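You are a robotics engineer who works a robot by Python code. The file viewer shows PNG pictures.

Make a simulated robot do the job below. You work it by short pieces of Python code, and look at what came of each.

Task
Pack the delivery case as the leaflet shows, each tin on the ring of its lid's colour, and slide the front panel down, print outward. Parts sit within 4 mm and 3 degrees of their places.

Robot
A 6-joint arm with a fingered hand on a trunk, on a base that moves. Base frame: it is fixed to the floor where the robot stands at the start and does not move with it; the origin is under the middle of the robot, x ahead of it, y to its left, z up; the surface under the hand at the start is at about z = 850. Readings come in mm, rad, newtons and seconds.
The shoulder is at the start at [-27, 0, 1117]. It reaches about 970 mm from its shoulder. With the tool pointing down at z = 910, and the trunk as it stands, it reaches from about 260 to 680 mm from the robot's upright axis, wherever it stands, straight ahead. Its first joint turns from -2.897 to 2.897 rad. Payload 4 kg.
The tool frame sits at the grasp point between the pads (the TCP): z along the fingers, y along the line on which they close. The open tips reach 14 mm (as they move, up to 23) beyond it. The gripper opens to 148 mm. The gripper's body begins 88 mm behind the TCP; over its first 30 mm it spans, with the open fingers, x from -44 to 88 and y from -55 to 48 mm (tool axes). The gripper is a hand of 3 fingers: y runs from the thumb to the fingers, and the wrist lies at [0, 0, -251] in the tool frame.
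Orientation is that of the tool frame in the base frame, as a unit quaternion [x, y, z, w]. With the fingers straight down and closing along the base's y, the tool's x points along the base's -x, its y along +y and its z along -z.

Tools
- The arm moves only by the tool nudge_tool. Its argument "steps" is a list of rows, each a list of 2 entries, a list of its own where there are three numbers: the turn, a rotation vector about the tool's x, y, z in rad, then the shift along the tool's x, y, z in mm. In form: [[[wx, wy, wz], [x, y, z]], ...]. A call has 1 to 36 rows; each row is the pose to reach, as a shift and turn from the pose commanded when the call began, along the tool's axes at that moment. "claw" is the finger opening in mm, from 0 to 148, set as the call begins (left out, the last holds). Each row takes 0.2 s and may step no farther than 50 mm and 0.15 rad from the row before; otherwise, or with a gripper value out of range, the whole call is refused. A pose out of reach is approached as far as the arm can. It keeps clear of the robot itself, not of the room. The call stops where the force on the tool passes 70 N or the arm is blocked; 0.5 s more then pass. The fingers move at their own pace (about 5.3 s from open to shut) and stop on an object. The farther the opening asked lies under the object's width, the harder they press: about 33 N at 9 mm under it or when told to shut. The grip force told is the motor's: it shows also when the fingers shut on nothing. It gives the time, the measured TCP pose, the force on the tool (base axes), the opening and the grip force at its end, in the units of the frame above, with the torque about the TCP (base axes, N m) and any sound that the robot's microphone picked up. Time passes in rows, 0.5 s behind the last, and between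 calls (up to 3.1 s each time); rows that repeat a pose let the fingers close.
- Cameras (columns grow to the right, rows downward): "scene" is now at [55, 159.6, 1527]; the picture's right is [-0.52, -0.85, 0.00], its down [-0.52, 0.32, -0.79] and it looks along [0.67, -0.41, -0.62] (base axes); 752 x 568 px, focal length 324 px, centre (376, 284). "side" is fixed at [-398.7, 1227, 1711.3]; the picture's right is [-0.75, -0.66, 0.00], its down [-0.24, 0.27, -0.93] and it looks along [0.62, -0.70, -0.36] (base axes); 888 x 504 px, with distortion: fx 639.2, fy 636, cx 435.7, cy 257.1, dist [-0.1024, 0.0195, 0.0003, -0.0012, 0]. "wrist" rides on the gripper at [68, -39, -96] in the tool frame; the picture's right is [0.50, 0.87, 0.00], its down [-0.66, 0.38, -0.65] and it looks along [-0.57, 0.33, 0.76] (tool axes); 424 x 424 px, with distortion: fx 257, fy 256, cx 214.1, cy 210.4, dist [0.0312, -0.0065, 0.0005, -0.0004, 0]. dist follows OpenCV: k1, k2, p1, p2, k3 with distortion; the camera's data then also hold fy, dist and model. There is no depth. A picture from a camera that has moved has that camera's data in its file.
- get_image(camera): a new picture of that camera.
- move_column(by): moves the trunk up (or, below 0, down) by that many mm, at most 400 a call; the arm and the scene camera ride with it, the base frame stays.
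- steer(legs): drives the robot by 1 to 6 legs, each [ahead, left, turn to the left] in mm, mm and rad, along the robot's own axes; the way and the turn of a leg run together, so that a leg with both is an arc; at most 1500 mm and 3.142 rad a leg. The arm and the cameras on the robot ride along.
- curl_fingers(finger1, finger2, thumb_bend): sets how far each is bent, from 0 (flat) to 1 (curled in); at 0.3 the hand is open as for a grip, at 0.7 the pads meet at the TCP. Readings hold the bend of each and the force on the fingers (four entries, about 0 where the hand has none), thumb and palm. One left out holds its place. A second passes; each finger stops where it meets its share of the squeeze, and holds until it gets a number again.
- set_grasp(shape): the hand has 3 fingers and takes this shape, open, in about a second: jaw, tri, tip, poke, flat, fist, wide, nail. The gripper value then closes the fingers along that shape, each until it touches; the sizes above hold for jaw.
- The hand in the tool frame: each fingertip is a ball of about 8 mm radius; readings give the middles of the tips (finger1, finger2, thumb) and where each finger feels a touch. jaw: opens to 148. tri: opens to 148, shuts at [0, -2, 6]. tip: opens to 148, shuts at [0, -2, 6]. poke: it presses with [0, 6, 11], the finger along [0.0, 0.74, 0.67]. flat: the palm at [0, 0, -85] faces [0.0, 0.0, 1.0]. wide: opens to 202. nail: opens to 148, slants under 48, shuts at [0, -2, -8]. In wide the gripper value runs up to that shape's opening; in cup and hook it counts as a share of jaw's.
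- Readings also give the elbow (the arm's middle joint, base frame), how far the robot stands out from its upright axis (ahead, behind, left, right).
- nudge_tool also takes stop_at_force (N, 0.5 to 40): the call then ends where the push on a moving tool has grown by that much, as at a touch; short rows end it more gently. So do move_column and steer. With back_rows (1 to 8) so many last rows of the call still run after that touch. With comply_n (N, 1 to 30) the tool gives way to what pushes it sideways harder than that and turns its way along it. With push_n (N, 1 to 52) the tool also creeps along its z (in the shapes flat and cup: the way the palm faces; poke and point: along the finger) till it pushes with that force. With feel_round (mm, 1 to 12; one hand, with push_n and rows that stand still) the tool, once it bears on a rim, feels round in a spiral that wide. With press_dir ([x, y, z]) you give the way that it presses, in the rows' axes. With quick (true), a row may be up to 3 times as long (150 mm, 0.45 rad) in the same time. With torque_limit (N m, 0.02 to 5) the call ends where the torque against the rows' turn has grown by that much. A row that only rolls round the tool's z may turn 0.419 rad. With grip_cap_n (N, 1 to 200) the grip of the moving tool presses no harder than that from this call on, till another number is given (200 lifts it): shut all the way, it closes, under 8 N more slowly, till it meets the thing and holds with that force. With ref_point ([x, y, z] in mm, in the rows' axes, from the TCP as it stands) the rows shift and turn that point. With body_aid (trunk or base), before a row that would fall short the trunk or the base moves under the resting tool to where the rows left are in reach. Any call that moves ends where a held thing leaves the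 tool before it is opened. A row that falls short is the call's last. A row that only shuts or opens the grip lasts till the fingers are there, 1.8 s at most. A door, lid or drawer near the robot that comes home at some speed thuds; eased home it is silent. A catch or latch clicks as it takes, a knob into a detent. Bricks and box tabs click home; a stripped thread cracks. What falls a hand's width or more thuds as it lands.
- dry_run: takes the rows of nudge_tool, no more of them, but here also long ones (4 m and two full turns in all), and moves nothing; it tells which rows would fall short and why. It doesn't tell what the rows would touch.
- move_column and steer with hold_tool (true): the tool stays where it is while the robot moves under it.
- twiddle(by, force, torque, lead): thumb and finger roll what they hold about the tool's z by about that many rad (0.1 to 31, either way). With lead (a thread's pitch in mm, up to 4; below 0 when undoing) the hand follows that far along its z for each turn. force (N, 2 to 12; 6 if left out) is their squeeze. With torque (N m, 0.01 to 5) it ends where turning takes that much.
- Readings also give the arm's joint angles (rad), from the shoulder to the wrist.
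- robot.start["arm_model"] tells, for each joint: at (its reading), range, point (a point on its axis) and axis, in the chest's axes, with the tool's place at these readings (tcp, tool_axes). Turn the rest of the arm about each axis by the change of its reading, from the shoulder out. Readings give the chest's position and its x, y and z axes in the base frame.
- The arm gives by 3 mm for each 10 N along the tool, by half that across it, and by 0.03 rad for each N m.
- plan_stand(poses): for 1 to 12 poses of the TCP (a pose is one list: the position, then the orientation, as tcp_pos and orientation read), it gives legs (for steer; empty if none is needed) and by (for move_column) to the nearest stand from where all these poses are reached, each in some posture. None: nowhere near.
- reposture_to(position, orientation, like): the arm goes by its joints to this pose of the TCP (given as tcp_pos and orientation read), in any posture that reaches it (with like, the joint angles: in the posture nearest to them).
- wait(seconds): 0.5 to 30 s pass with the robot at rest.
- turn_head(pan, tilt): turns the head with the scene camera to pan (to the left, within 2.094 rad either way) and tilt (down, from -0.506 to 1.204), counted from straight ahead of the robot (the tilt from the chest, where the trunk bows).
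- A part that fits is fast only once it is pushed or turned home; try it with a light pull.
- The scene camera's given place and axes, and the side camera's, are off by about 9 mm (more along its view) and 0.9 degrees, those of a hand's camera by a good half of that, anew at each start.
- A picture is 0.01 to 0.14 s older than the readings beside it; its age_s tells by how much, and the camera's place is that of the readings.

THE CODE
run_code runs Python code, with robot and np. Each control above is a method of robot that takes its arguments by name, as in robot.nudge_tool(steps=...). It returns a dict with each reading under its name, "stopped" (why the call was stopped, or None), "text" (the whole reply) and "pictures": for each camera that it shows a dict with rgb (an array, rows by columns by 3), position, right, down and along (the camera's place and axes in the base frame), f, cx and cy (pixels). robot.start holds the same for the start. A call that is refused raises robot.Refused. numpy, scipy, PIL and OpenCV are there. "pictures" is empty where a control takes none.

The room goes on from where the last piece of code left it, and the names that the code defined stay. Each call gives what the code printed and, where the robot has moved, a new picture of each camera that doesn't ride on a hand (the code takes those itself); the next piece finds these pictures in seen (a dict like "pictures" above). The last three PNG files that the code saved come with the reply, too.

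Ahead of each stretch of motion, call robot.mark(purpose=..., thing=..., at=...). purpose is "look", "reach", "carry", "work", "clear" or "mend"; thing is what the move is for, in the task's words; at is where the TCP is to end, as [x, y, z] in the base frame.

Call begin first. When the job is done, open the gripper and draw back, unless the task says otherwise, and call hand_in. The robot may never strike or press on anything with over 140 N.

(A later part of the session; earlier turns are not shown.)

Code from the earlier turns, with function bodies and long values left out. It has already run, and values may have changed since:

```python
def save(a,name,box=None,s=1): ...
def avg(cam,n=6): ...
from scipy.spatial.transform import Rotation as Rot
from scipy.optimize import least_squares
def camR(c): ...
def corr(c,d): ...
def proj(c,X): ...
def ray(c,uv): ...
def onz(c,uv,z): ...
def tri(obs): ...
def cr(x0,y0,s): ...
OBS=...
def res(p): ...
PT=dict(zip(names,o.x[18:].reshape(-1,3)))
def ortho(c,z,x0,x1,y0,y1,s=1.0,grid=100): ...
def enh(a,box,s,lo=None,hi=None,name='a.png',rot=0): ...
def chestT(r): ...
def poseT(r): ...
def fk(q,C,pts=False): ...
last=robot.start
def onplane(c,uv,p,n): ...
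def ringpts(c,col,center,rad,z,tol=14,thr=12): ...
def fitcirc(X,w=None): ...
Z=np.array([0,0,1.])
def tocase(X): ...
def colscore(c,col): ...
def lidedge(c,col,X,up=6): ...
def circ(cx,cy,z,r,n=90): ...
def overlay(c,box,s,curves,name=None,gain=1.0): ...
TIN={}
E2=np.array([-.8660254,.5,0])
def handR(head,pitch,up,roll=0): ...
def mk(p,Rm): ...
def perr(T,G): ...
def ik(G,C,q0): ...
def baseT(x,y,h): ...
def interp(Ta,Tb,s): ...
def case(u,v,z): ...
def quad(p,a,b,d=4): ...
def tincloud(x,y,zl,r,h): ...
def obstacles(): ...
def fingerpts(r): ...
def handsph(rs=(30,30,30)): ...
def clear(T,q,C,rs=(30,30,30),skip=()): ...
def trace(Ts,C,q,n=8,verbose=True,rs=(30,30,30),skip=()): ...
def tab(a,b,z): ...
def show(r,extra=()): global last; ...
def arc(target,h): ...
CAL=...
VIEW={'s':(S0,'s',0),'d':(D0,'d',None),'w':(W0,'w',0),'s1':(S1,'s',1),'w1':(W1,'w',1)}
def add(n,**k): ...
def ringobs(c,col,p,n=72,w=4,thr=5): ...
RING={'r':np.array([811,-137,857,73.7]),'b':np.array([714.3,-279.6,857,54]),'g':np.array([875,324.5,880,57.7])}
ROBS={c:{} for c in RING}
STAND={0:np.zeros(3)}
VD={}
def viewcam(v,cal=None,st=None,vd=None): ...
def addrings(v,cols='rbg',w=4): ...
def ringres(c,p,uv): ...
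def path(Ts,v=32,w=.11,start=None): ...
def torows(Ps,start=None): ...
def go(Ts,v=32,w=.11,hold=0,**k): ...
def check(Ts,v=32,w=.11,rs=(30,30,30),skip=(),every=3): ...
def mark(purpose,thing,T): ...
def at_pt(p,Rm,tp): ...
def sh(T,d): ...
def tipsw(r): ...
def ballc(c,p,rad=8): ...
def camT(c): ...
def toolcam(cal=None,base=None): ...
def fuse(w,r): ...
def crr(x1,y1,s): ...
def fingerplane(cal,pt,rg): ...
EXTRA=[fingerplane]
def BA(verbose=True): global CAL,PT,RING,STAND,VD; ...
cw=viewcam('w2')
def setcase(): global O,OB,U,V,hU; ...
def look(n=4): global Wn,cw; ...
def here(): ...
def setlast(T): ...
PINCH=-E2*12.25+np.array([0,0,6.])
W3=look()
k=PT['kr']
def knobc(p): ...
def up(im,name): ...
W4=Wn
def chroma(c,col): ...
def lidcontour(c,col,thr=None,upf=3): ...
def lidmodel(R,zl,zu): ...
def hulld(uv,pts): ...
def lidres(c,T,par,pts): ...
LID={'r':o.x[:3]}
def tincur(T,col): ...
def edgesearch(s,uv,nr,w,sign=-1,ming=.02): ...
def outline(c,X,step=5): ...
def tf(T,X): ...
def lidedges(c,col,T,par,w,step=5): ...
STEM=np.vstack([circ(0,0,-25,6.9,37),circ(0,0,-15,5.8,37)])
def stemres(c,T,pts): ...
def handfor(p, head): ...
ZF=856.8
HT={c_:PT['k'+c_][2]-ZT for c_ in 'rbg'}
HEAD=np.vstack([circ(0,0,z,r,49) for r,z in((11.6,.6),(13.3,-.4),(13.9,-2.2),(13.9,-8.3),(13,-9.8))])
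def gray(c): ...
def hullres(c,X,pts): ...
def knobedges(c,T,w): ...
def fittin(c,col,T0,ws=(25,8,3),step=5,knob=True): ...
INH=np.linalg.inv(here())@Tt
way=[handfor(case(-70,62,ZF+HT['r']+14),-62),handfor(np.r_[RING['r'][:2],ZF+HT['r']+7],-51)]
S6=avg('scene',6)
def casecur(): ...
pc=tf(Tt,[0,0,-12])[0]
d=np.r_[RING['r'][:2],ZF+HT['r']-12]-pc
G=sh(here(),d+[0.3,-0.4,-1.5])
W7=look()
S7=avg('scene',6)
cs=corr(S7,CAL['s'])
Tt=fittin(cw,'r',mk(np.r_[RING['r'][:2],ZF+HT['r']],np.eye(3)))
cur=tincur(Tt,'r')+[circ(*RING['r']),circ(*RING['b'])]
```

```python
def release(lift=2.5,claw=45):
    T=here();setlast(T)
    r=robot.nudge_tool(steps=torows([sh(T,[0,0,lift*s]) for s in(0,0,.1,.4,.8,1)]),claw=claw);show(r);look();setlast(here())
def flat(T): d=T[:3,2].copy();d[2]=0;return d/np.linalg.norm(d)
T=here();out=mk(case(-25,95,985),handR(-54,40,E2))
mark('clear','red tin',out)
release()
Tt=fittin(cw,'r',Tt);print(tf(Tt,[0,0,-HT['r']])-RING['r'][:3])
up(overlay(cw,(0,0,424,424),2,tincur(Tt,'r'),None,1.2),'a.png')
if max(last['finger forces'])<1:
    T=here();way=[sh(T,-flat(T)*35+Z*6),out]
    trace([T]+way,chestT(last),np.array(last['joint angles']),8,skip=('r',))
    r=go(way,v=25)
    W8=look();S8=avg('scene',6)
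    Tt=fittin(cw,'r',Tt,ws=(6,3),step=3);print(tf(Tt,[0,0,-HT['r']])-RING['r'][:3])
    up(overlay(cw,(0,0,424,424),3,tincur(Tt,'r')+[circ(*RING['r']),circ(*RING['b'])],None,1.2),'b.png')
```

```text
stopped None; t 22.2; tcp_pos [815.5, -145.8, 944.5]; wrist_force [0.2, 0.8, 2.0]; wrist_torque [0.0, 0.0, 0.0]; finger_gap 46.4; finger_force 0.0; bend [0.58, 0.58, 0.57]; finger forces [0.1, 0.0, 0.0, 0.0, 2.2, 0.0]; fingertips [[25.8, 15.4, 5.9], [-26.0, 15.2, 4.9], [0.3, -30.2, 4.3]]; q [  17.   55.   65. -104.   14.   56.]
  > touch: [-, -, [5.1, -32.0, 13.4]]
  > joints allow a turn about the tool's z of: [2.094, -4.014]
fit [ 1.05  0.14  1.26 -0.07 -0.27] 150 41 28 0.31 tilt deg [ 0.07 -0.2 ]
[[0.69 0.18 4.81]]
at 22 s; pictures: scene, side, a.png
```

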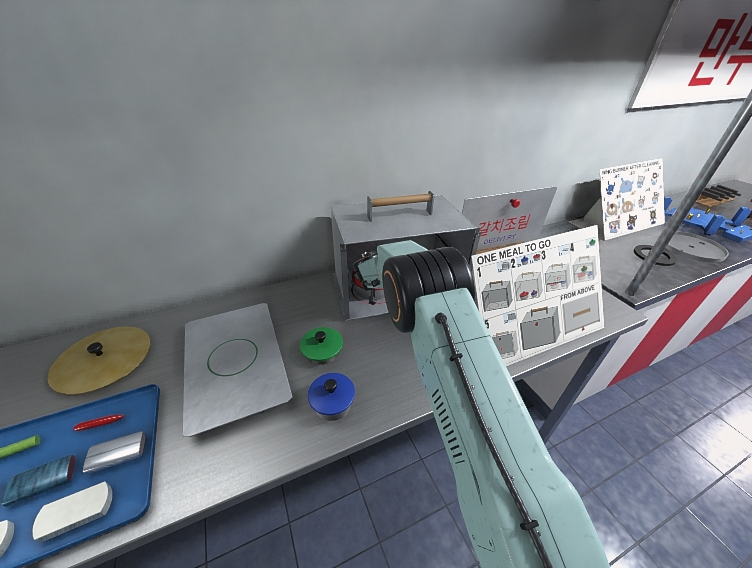

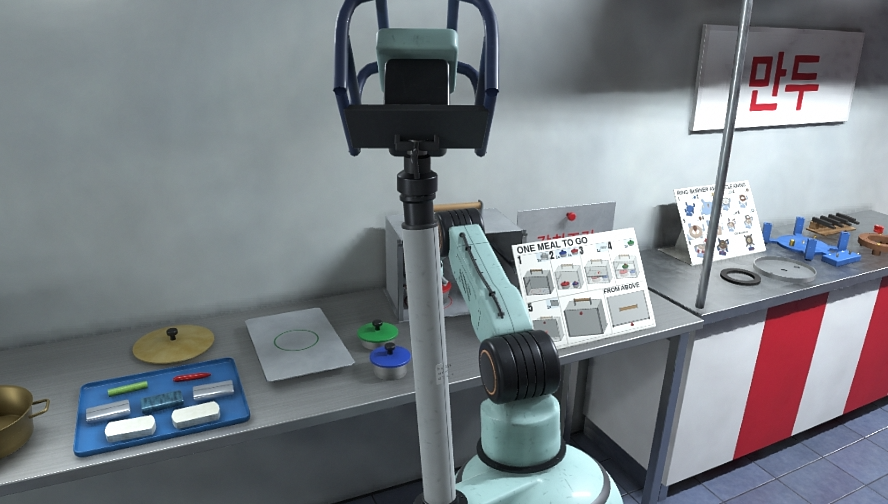

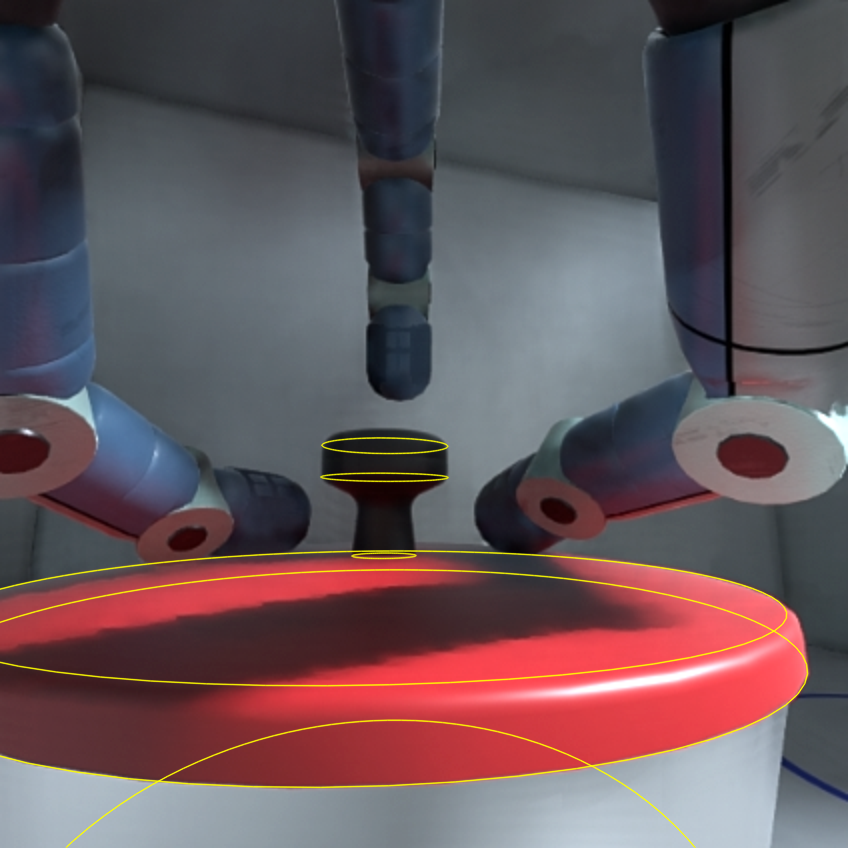

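```python
T=here();way=[sh(T,-flat(T)*2+Z*7),sh(T,-flat(T)*40+Z*16),out]
trace([T]+way,chestT(last),np.array(last['joint angles']),8,skip=('r',))
r=go(way,v=22,hold=1)
W8=look();S8=avg('scene',6)
Tt=fittin(cw,'r',Tt,ws=(6,3),step=3);print(tf(Tt,[0,0,-HT['r']])-RING['r'][:3])
up(overlay(cw,(0,0,424,424),3,tincur(Tt,'r')+[circ(*RING['r']),circ(*RING['b'])],None,1.2),'b.png')
```

```text
1 [  17.   54.   66. -104.   14.   56.] err 0.0 min5 14 step 0  {'case': 26, 'tab': 58}
2 [  15.   47.   78. -120.   17.   73.] err 0.0 min5 14 step 3  {'case': 23}
3 [  14.   32.   98. -108.   17.   65.] err 0.0 min5 17 step 3  {'case': 22}
stopped None; t 24.5; tcp_pos [709.7, -48.7, 984.6]; wrist_force [0.1, 0.0, 0.0]; wrist_torque [0.0, -0.01, -0.03]; finger_gap 45.5; finger_force 0.1; bend [0.58, 0.58, 0.58]; finger forces [0.0, 0.1, 0.1, 0.0, 0.0, 0.0]; fingertips [[27.0, 15.6, 5.8], [-26.0, 15.2, 4.9], [-0.5, -31.4, 5.9]]; q [  14.   32.   98. -107.   18.   65.]
  > joints allow a turn about the tool's z of: [1.92, -4.189]
rows 10 err mm [-0.39  0.75 -0.4 ] deg [0.   0.07 0.06]
fit [ 0.51 -1.28 -0.05  0.12  0.1 ] 86 18 12 0.11 tilt deg [ 0.17 -0.32]
[[ 1.06 -0.93  4.77]]
at 25 s; pictures: scene, side, b.png
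```

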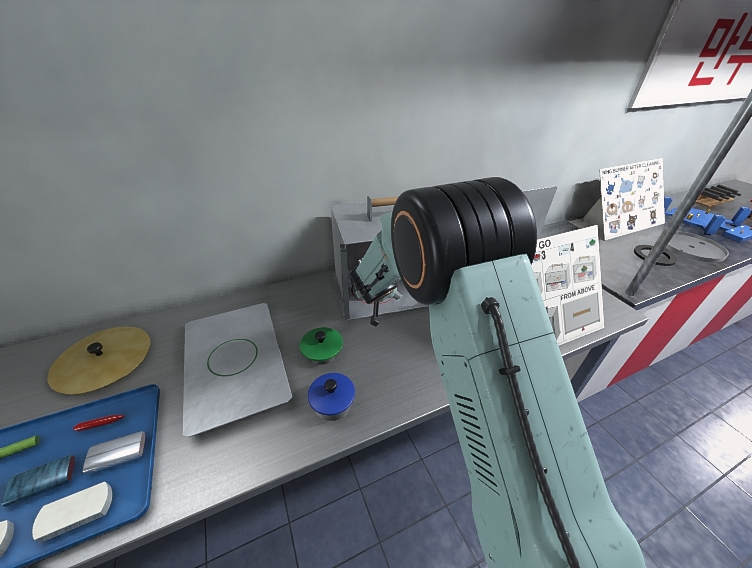

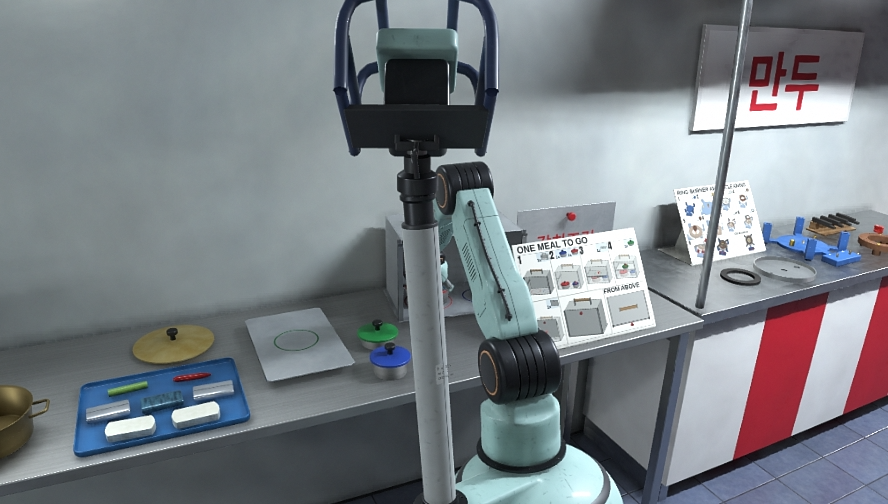

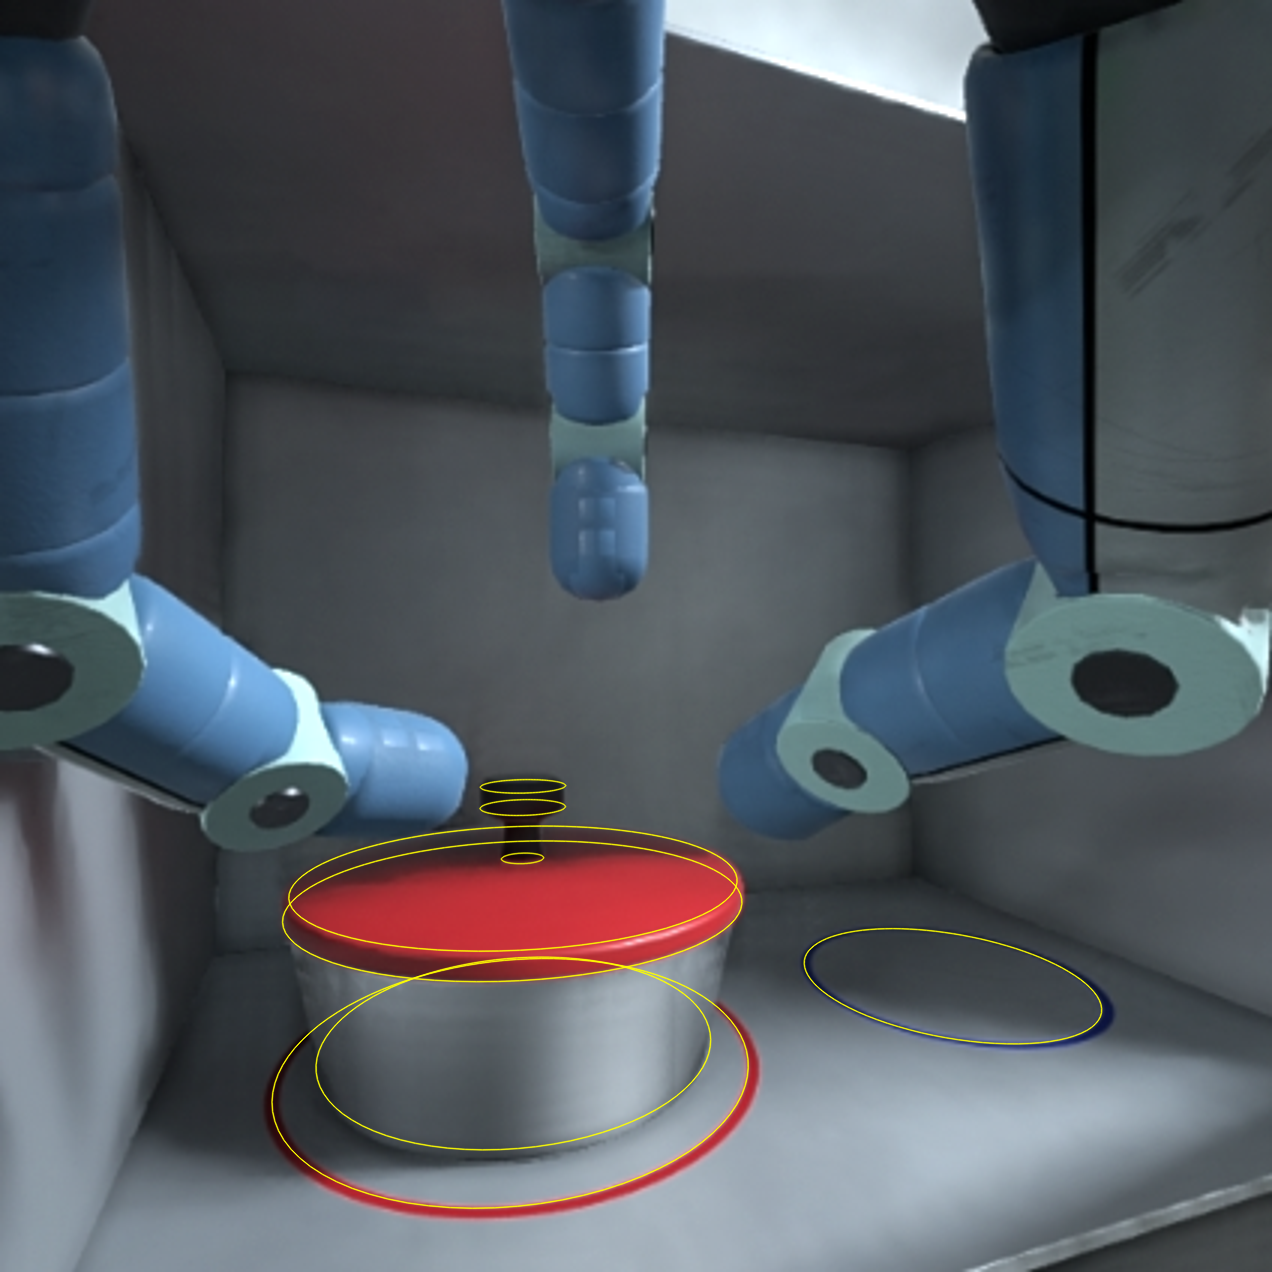

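```python
VIEW['w8']=(W8,'w',1);addrings('w8','rb',6);BA(('kb','kg','kr','cFL','cFR','flFL'))
TR_=fittin(viewcam('w8'),'r',Tt,ws=(6,3),step=3);print('red off',tf(TR_,[0,0,-33])[0]-RING['r'][:3])
for c_ in 'bg': TIN[c_][:3]=PT['k'+c_]-[0,0,31.5]
TIN['r'][:3]=TR_[:3,3]-[0,0,31.5];setcase();setlast(here())
Rb=handR(-36,37,E2);Gb=at_pt(PT['kb']-[0,0,12],Rb,PINCH)
pre=sh(Gb,-Rb[:,2]*35+Z*18)
way=[mk(case(-190,150,1000),handR(-50,38,E2)),pre];check(way)
mark('reach','blue tin',Gb)
r=go(way,hold=1)
W9=look();S9=avg('scene',6);k=PT['kb'];LID['b']=np.array([53,-36.3,-29.7]);LID['g']=np.array([57,-36.3,-29.7])
up(overlay(cw,(0,0,424,424),3,tincur(mk(k,np.eye(3)),'b')+tincur(mk(PT['kg'],np.eye(3)),'g')+[PT[n] for n in PT],None,1.2),'b.png')
```

```text
w8 r 43 | w8 b 69 | 
cost 48.39249954764314 1125
s [ 9.68 -6.54  8.88  0.12  0.82 -0.4 ]
d [ 4.21  2.11  4.72 -0.06  0.63 -0.16]
w [-5.72 -1.24  3.61 -0.35  0.12 -0.16]
{0: array([ 0.4 ,  0.03, -0.02])}
{'r': array([ 811.14, -140.01,  857.88,   73.  ]), 'b': array([ 716.35, -281.12,  857.83,   53.7 ]), 'g': array([876.89, 320.47, 879.83,  57.58])}
{'w1': array([ 0.22,  0.18, -0.19, -0.05,  0.07,  0.04]), 'w2': array([-0.51, -0.1 , -0.15, -0.05, -0.02, -0.03]), 'w8': array([ 0.24, -0.05,  0.23,  0.02,  0.01, -0.02])}
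cFL [ 778.46   10.2  1108.83] [  -0.9   182.47 1108.83] 0.5
cFR [ 577.07 -293.57 1108.82] [  -1.22 -181.99 1108.82] 0.3
kg [743.53 144.37 912.52] [-104.07  275.09  912.52] 0.6
kb [607.42 232.41 927.38] [-266.18  273.4   927.38] 0.4
kr [515.34 -20.06 934.86] [-203.63   12.04  934.86] 1.1
flFL [779.89  23.71 854.26] [ -7.17 194.53 854.26] 0.4
fit [ 0.95 -0.79 -0.34  0.01  0.11] 86 19 12 0.1 tilt deg [ 0.28 -0.33]
red off [ 3.99 -2.96 51.93]
[ 677.76 -141.69    0.  ] -33.41336817373402
1 [  14.   31.  101. -112.   18.   70.] err 0.0 min5 18 step 2  {'case': 42}
2 [  11.   21.  119. -129.   24.   89.] err 0.0 min5 20 step 8  {}
3 [   4.   13.  134. -135.   31.   99.] err 0.0 min5 26 step 5  {}
4 [  -5.   11.  143. -139.   39.  105.] err 0.0 min5 34 step 4  {'b': 35}
5 [ -15.   14.  146. -138.   45.  108.] err 0.0 min5 41 step 3  {'b': 18}
13 every row is in reach
fingertips at the last pose, as now bent (base frame): [[600.0, 271.0, 951.0], [606.0, 234.0, 988.0], [569.0, 228.0, 951.0]]
stopped None; t 27.6; tcp_pos [588.3, 247.1, 967.5]; wrist_force [0.5, 0.5, -0.4]; wrist_torque [-0.01, 0.0, 0.01]; finger_gap 45.5; finger_force 0.2; bend [0.58, 0.58, 0.58]; finger forces [0.0, 0.0, 0.1, 0.0, 0.0, 0.1]; fingertips [[27.0, 15.6, 5.8], [-26.0, 15.2, 4.9], [-0.5, -31.4, 5.9]]; q [ -16.   15.  146. -138.   46.  109.]
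  > joints allow a turn about the tool's z of: [1.047, -4.887]
rows 14 err mm [ 1.41 -0.23 -0.34] deg [ 0.01 -0.36 -0.06]
at 28 s; pictures: scene, side, b.png
```

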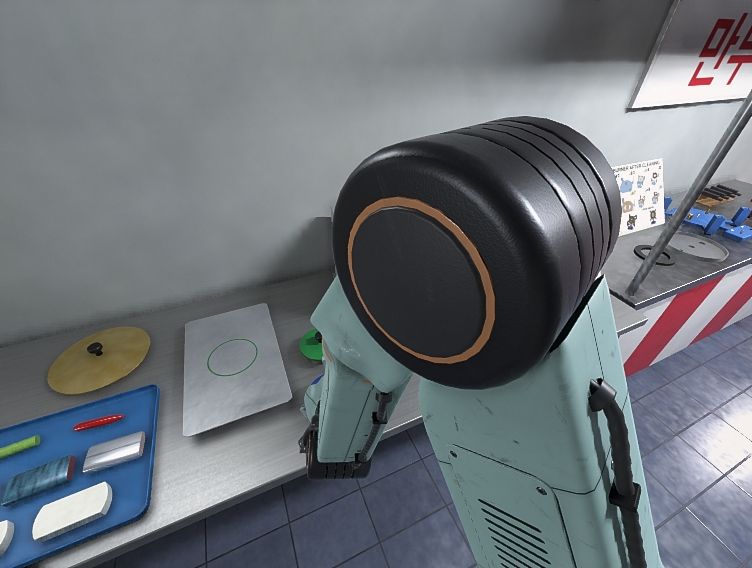

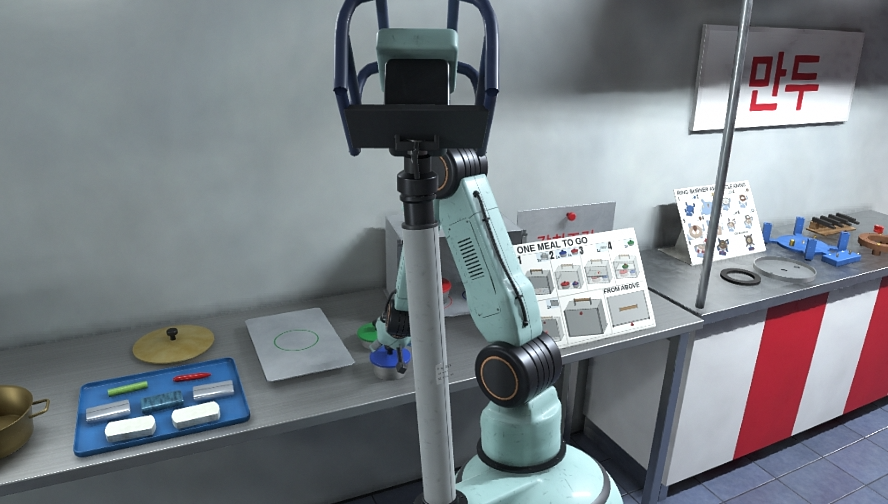

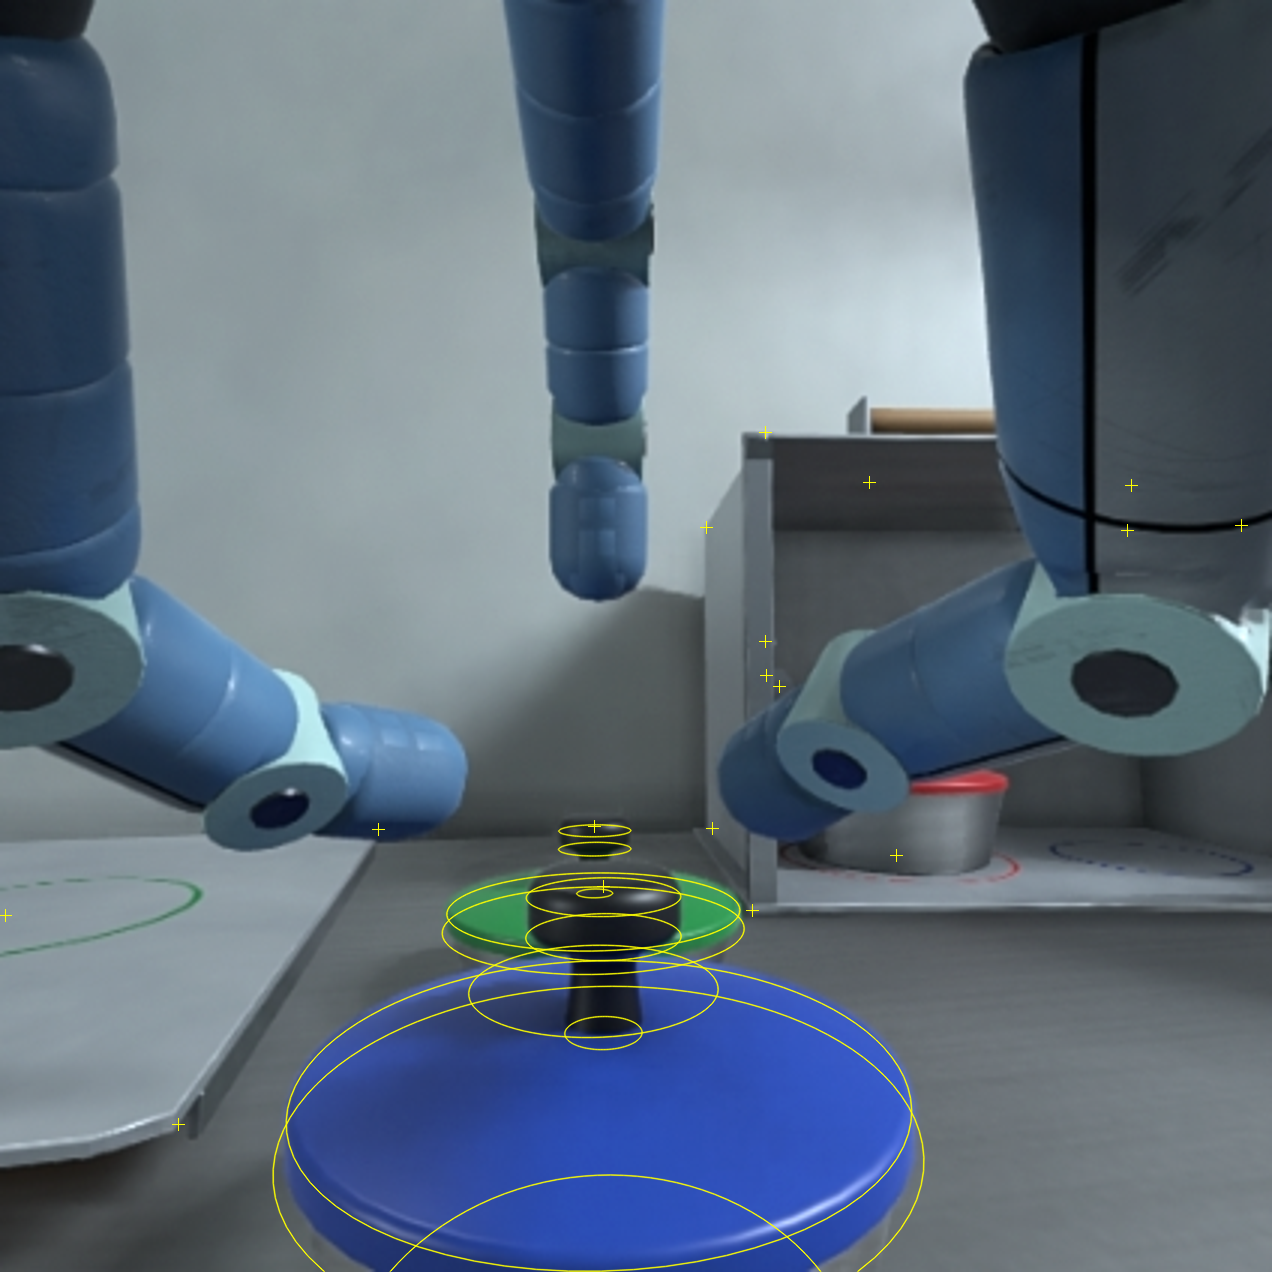

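```python
VIEW['w3']=(W3,'w',1);VIEW['w7']=(W7,'w',1);VIEW['w9']=(W9,'w',1);u3=crr(424,424,3)
addrings('w9','rbg',5);addrings('w7','b',5)
add('cBL',w9=u3(706,526));add('lTL',w3=u3(750,136));add('pk',w3=u3(775,547));add('pTR',w3=u3(866,548));add('cFR',w3=u3(687,371))
OBS['kr'].pop('w2',None)
PT['kr2']=TR_[:3,3].copy()
TOBS={}
def addtin(n,col,vs,w=5):
    for v in vs:
        c=viewcam(v);dist=np.linalg.norm(PT[n]-c['position']);T=mk(PT[n],np.eye(3))
        e=lidedges(c,col,T,LID[col],w if dist<400 else 2.5,max(2.5,1500/dist));eh,es=knobedges(c,T,4) if dist<300 else([],[])
        TOBS[(n,col,v)]=(e,eh[::3],es[::3])
LID['b'][0]=51.8;LID['g'][0]=55.8
addtin('kr','r',['s','d','w','s1','w1','w2','w3']);addtin('kb','b',['s','d','w','s1','w1','w9']);addtin('kg','g',['s','d','w','s1','w1','w9']);addtin('kr2','r',['w7','w8','w9'],8)
SH=np.array([72,51.8,55.8,-36.3,-29.7,0.,1.])
def BA(verbose=True):
    global CAL,STAND,VD,PT,RING,SH
    ns=sorted({n for n in OBS if len(OBS[n])>1}|{t[0] for t in TOBS});vs=[v for v in VIEW if VIEW[v][1]!='d'];ss=list(STAND);rs=[c for c in RING if ROBS[c]]
    for n in ns:
        OBS.setdefault(n,{})
        if n not in PT: PT[n]=tri([(viewcam(v),uv) for v,uv in OBS[n].items()])
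    x0=np.concatenate([CAL[k] for k in 'sdw']+[STAND[s] for s in ss]+[VD.get(v,np.zeros(6)) for v in vs]+[PT[n] for n in ns]+[RING[c] for c in rs]+[SH])
    s6=[1,1,1,.002,.002,.002];sc_=np.array(s6*3+[1,1,.002]*len(ss)+s6*len(vs)+[1]*(3*len(ns)+4*len(rs))+[1,1,1,1,1,.3,.02])
    def un(x):
        i=0;out=[]
        for ks,m in(('sdw',6),(ss,3),(vs,6),(ns,3),(rs,4)):
            out.append({k:x[i+j*m:i+j*m+m] for j,k in enumerate(ks)});i+=m*len(ks)
        return out+[x[i:]]
    byv={v:[n for n in ns if v in OBS[n]] for v in VIEW};memo={}
    def res(y):
        cal,st,vd,pt,rg,s=un(x0+y*sc_);r=[]
        for v in VIEW:
            c=viewcam(v,cal,st,vd)
            if byv[v]: r.append(((proj(c,[pt[n] for n in byv[v]])-[OBS[n][v] for n in byv[v]])/.45).ravel())
            for col in rs:
                if v in ROBS[col]: r.append(ringres(c,rg[col],ROBS[col][v])/.6)
            for (n,col,v_),(e,eh,es) in TOBS.items():
                if v_!=v or len(e)==0: continue
                key=(n,v,np.r_[c['position'],c['along'],c['right'],pt[n],s].tobytes())
                if key not in memo: memo[key]=np.r_[lidres(c,mk(pt[n],np.eye(3)),[s['rbg'.index(col)],s[3],s[4]],e)-s[5],hullres(c,HEAD*s[6]+pt[n],eh),hullres(c,STEM*s[6]+pt[n],es)]/.6
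                r.append(memo[key])
        for k,sg in zip('sdw',(1,1,.55)): r.append(cal[k]/np.array([5,5,7,.012,.012,.012])/sg)
        for s_ in ss: r.append(st[s_]/[1,1,.002])
        for v in vs: r.append(vd[v]/[.6,.6,.6,.0015,.0015,.0015])
        zt=np.array([pt[n][2] for n in('cBL','cBR','cFL','cFR','hL','hR')]);r.append((zt-zt.mean())/1.);r.append([(rg['r'][2]-rg['b'][2])/.2])
        for fn in EXTRA: r.append(fn(cal,pt,rg))
        return np.concatenate(r)
    o=least_squares(res,np.zeros(len(x0)),loss='soft_l1',max_nfev=18)
    CAL,STAND,VD,pt,rg,SH=un(x0+o.x*sc_);PT.update(pt);RING.update(rg)
    for i,c_ in enumerate('rbg'): LID[c_]=np.array([SH[i],SH[3],SH[4]])
    print('\ncost',o.cost,len(o.fun),o.status,SH)
    for k in CAL: print(k,CAL[k]*[1,1,1,57.3,57.3,57.3])
    print({s:STAND[s]*[1,1,57.3] for s in STAND});print(RING);print({v:VD[v]*[1,1,1,57.3,57.3,57.3] for v in vs[-4:]})
    for n in ns:
        if verbose is True or n in verbose: print(n,PT[n],tocase(PT[n])[0],'%.1f'%max([0]+[np.linalg.norm(proj(viewcam(v),PT[n])[0]-uv) for v,uv in OBS[n].items()]))
import time; t0=time.time(); BA(('kb','kg','kr','kr2','cFL','cFR')); print(time.time()-t0, PT['kr2']-RING['r'][:3])
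```

```text
w9 r 11 | w9 b 2 | w9 g 29 | w7 b 6 | 
cost 309.6216872788386 2286 2 [ 71.41  51.76  55.62 -35.27 -29.27  -0.09   0.99]
s [ 8.77 -5.37 12.01  0.22  0.89 -0.4 ]
d [ 0.95  3.33 12.27 -0.01  0.73 -0.23]
w [-5.65 -0.29  5.23 -0.3   0.06 -0.18]
{0: array([ 0.75, -0.07,  0.01])}
{'r': array([ 810.68, -140.18,  859.1 ,   72.65]), 'b': array([ 716.27, -280.73,  859.05,   53.47]), 'g': array([876.48, 318.47, 880.19,  57.37])}
{'w8': array([ 0.29, -0.3 , -0.17,  0.01,  0.01, -0.07]), 'w3': array([-0.85,  0.52, -0.24,  0.04, -0.02,  0.05]), 'w7': array([ 0.02, -0.24,  1.07, -0.1 , -0.02,  0.5 ]), 'w9': array([-0.21, -0.14, -0.12,  0.03, -0.03, -0.11])}
cFL [ 778.31    9.83 1108.75] [   0.49  181.84 1108.75] 0.5
cFR [ 577.68 -292.9  1109.1 ] [  -0.27 -181.33 1109.1 ] 0.4
kb [607.95 231.24 929.56] [-263.64  272.84  929.56] 1.1
kg [744.03 143.24 915.4 ] [-101.59  274.33  915.4 ] 1.4
kr [516.04 -20.93 935.94] [-201.49   11.74  935.94] 1.2
kr2 [ 814.43 -143.22  943.16] [114.92  73.98 943.16] 0.0
22.18071436882019 [ 3.75 -3.04 84.06]
at 28 s; pictures: none, as the robot has not moved
```

```python
c8=viewcam('w8');c9=viewcam('w9');cx,cy,cz,rr=RING['r'];kx,ky,kz=PT['kr2']
def body(x,y,zb,kz,rb,rt): return [circ(x,y,zb,rb),circ(x,y,kz-35.3,rt),circ(x,y,kz-35.3,SH[0])]
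enh(W8['rgb'],(160,5,345,175),8,10,190,'a.png',180)
up(overlay(c8,(160,5,345,175),8,body(kx,ky,cz,kz,62,68)+[circ(cx,cy,cz,rr)]+knobc(PT['kr2']),None,1.4),'b.png')
D9=avg('side',8);cd=corr(D9,CAL['d'])
a=overlay(c9,(70,115,170,175),9,body(kx,ky,cz,kz,62,68)+[circ(cx,cy,cz,rr)],None,1.4)[::-1,::-1];b=overlay(cd,(420,268,480,328),9,body(kx,ky,cz,kz,62,68)+[circ(cx,cy,cz,rr)],None,1.4)
save(np.hstack([a,b]),'c.png')
```

```text
at 28 s; pictures: a.png, b.png, c.png
```

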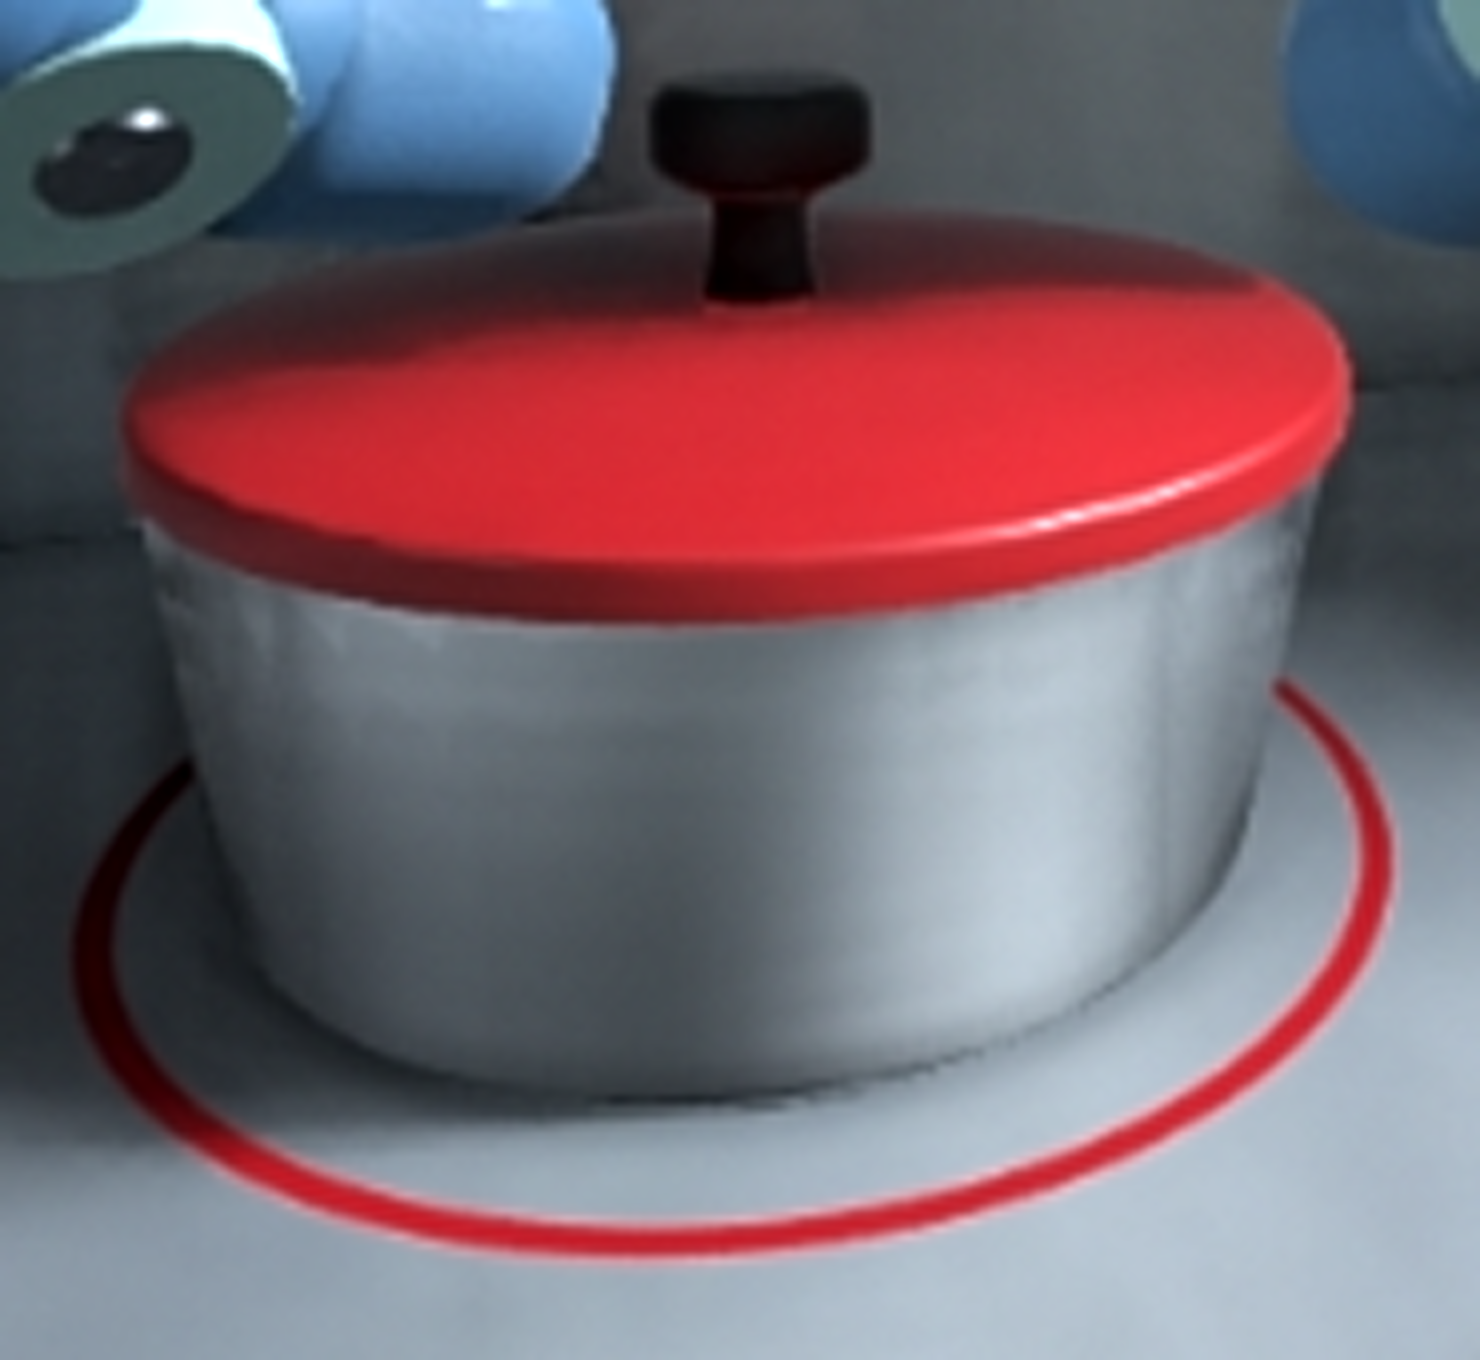

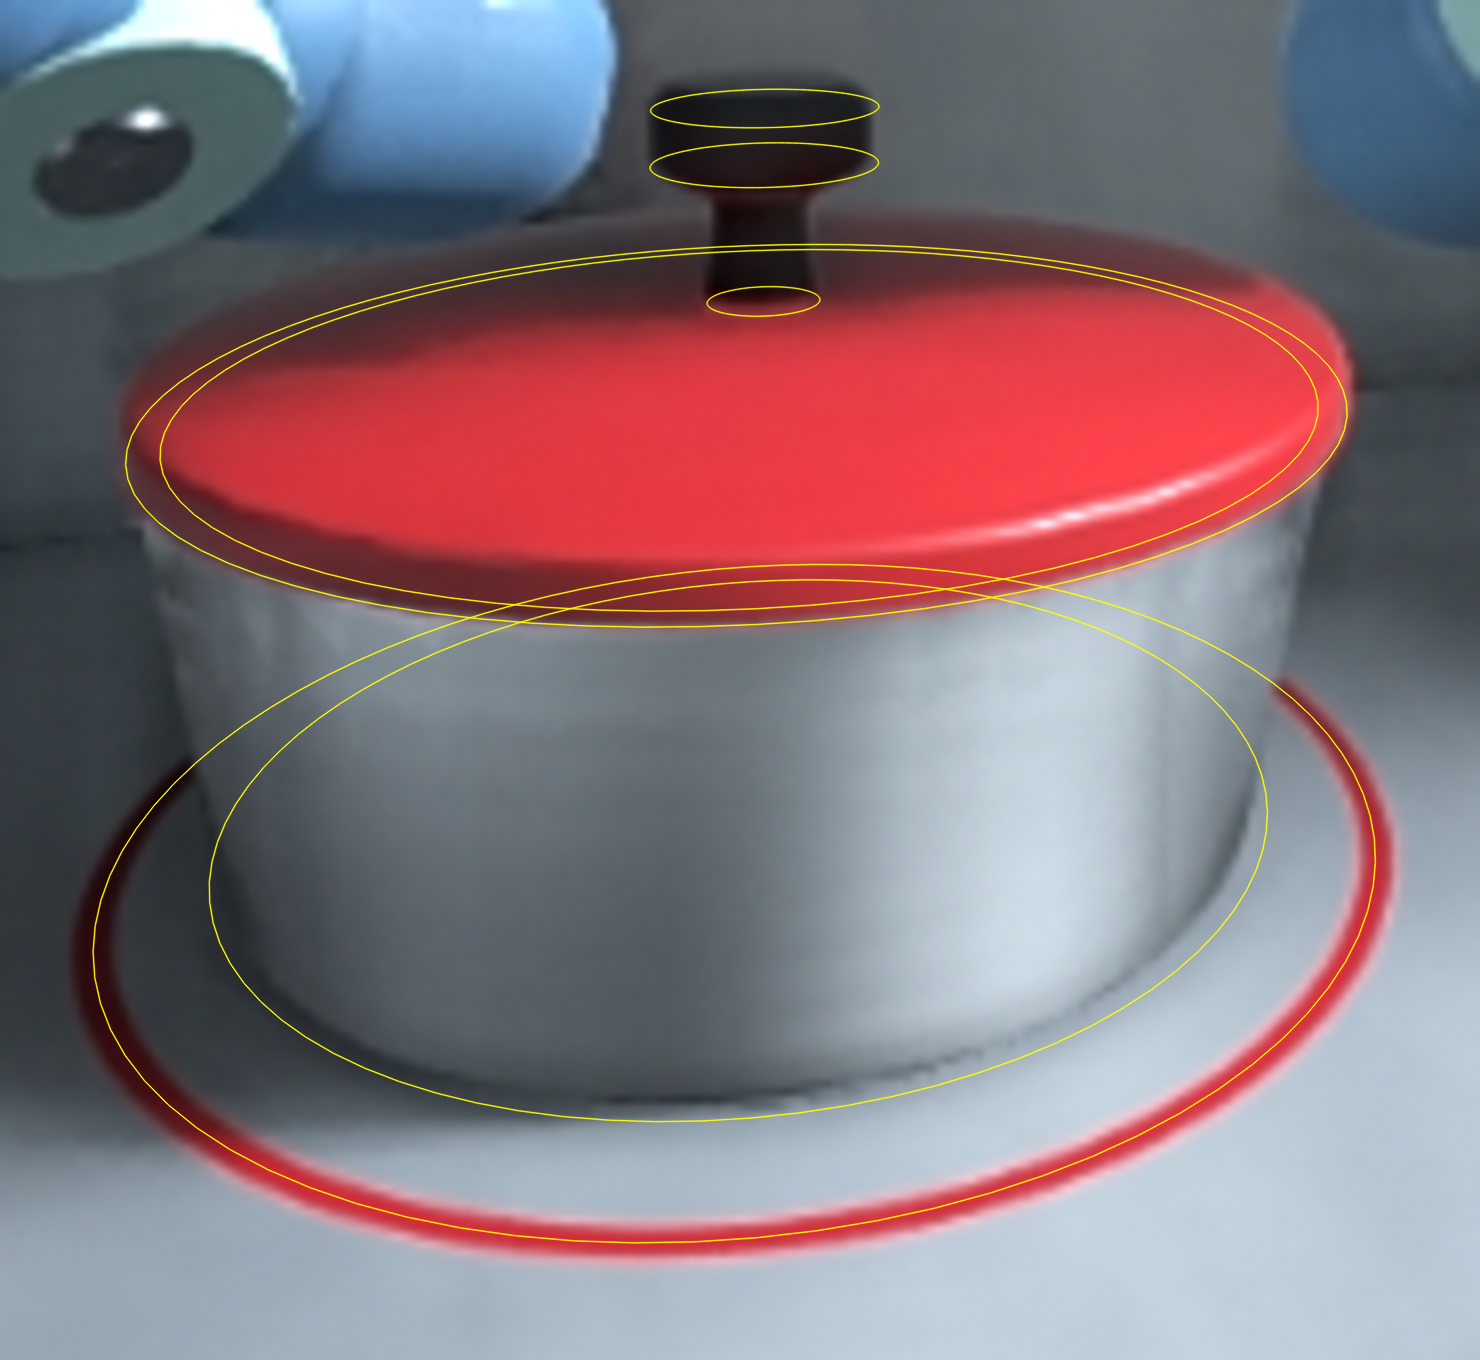

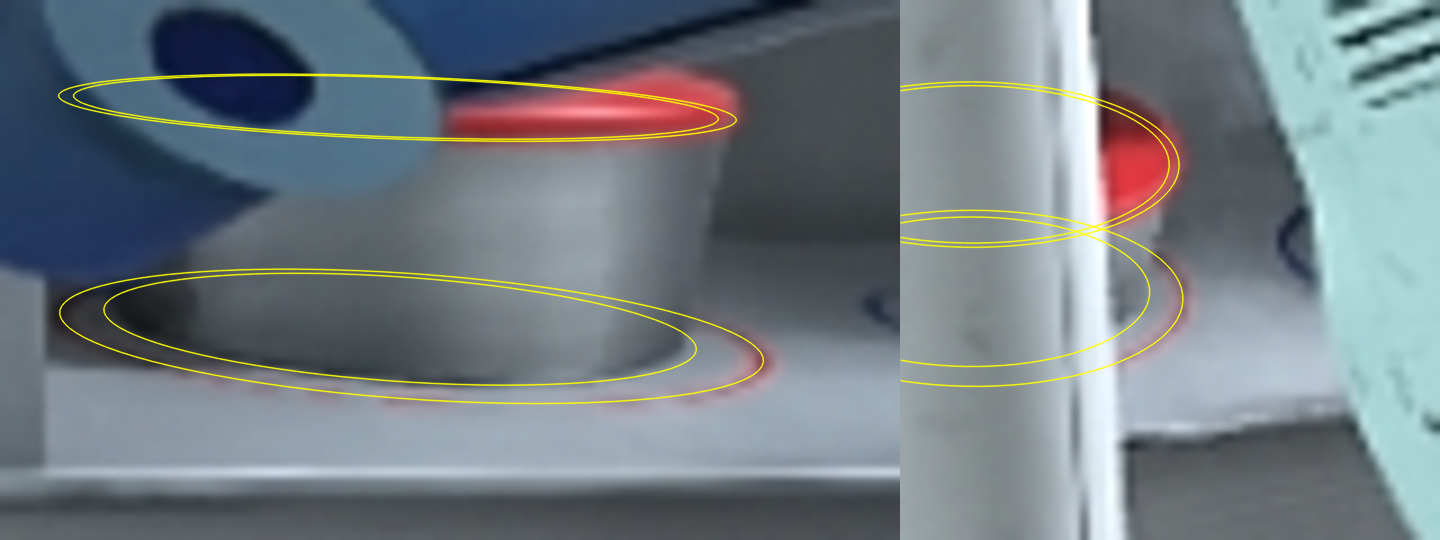

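```python
for c_ in 'bg': TIN[c_][:3]=PT['k'+c_]-[0,0,31.5]
TIN['r'][:3]=PT['kr2']-[0,0,31.5];setcase()
ZF=858.8;ZT=852.3;HT={c_:PT['k'+c_][2]-ZT for c_ in 'rbg'}
k=PT['kb'].copy();T=viewcam('w9');setlast(camT(T)@np.linalg.inv(camT(toolcam())))
Gb=at_pt(k-[0,0,11.5],Rb,PINCH);Gb=sh(Gb,flat(Gb)*.5)
r=go([Gb],v=12,hold=1)
W10=look();Tt=fittin(cw,'b',mk(k,np.eye(3)),ws=(8,3));print(tipsw(last)-Tt[:3,3],(tipsw(last)-Tt[:3,3])@flat(Gb))
up(overlay(cw,(0,0,424,424),3,tincur(Tt,'b')+[ballc(cw,p) for p in tipsw(last)],None,1.2),'a.png')
```

```text
[ 677.99 -141.53    0.  ] -33.38522852167195
stopped None; t 29.3; tcp_pos [610.8, 230.3, 930.2]; wrist_force [0.5, 0.2, 0.1]; wrist_torque [-0.03, -0.03, 0.0]; finger_gap 45.5; finger_force 0.0; bend [0.58, 0.58, 0.58]; finger forces [0.0, 0.0, 0.0, 0.1, 0.1, 0.0]; fingertips [[27.0, 15.6, 5.8], [-26.0, 15.2, 4.9], [-0.5, -31.4, 5.9]]; q [ -12.   23.  141. -144.   47.  112.]
  > joints allow a turn about the tool's z of: [1.047, -4.887]
rows 7 err mm [ 0.36  0.87 -1.25] deg [-0.07  0.3   0.03]
fit [ 0.75  0.71  0.02 -0.31 -0.53] 101 41 32 0.2 tilt deg [-0.53  0.31]
[[ 14.04  22.98 -15.41]
 [ 20.14 -14.43  21.64]
 [-17.73 -21.25 -14.99]] [-2.15 24.78 -1.85]
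at 29 s; pictures: scene, side, a.png
```

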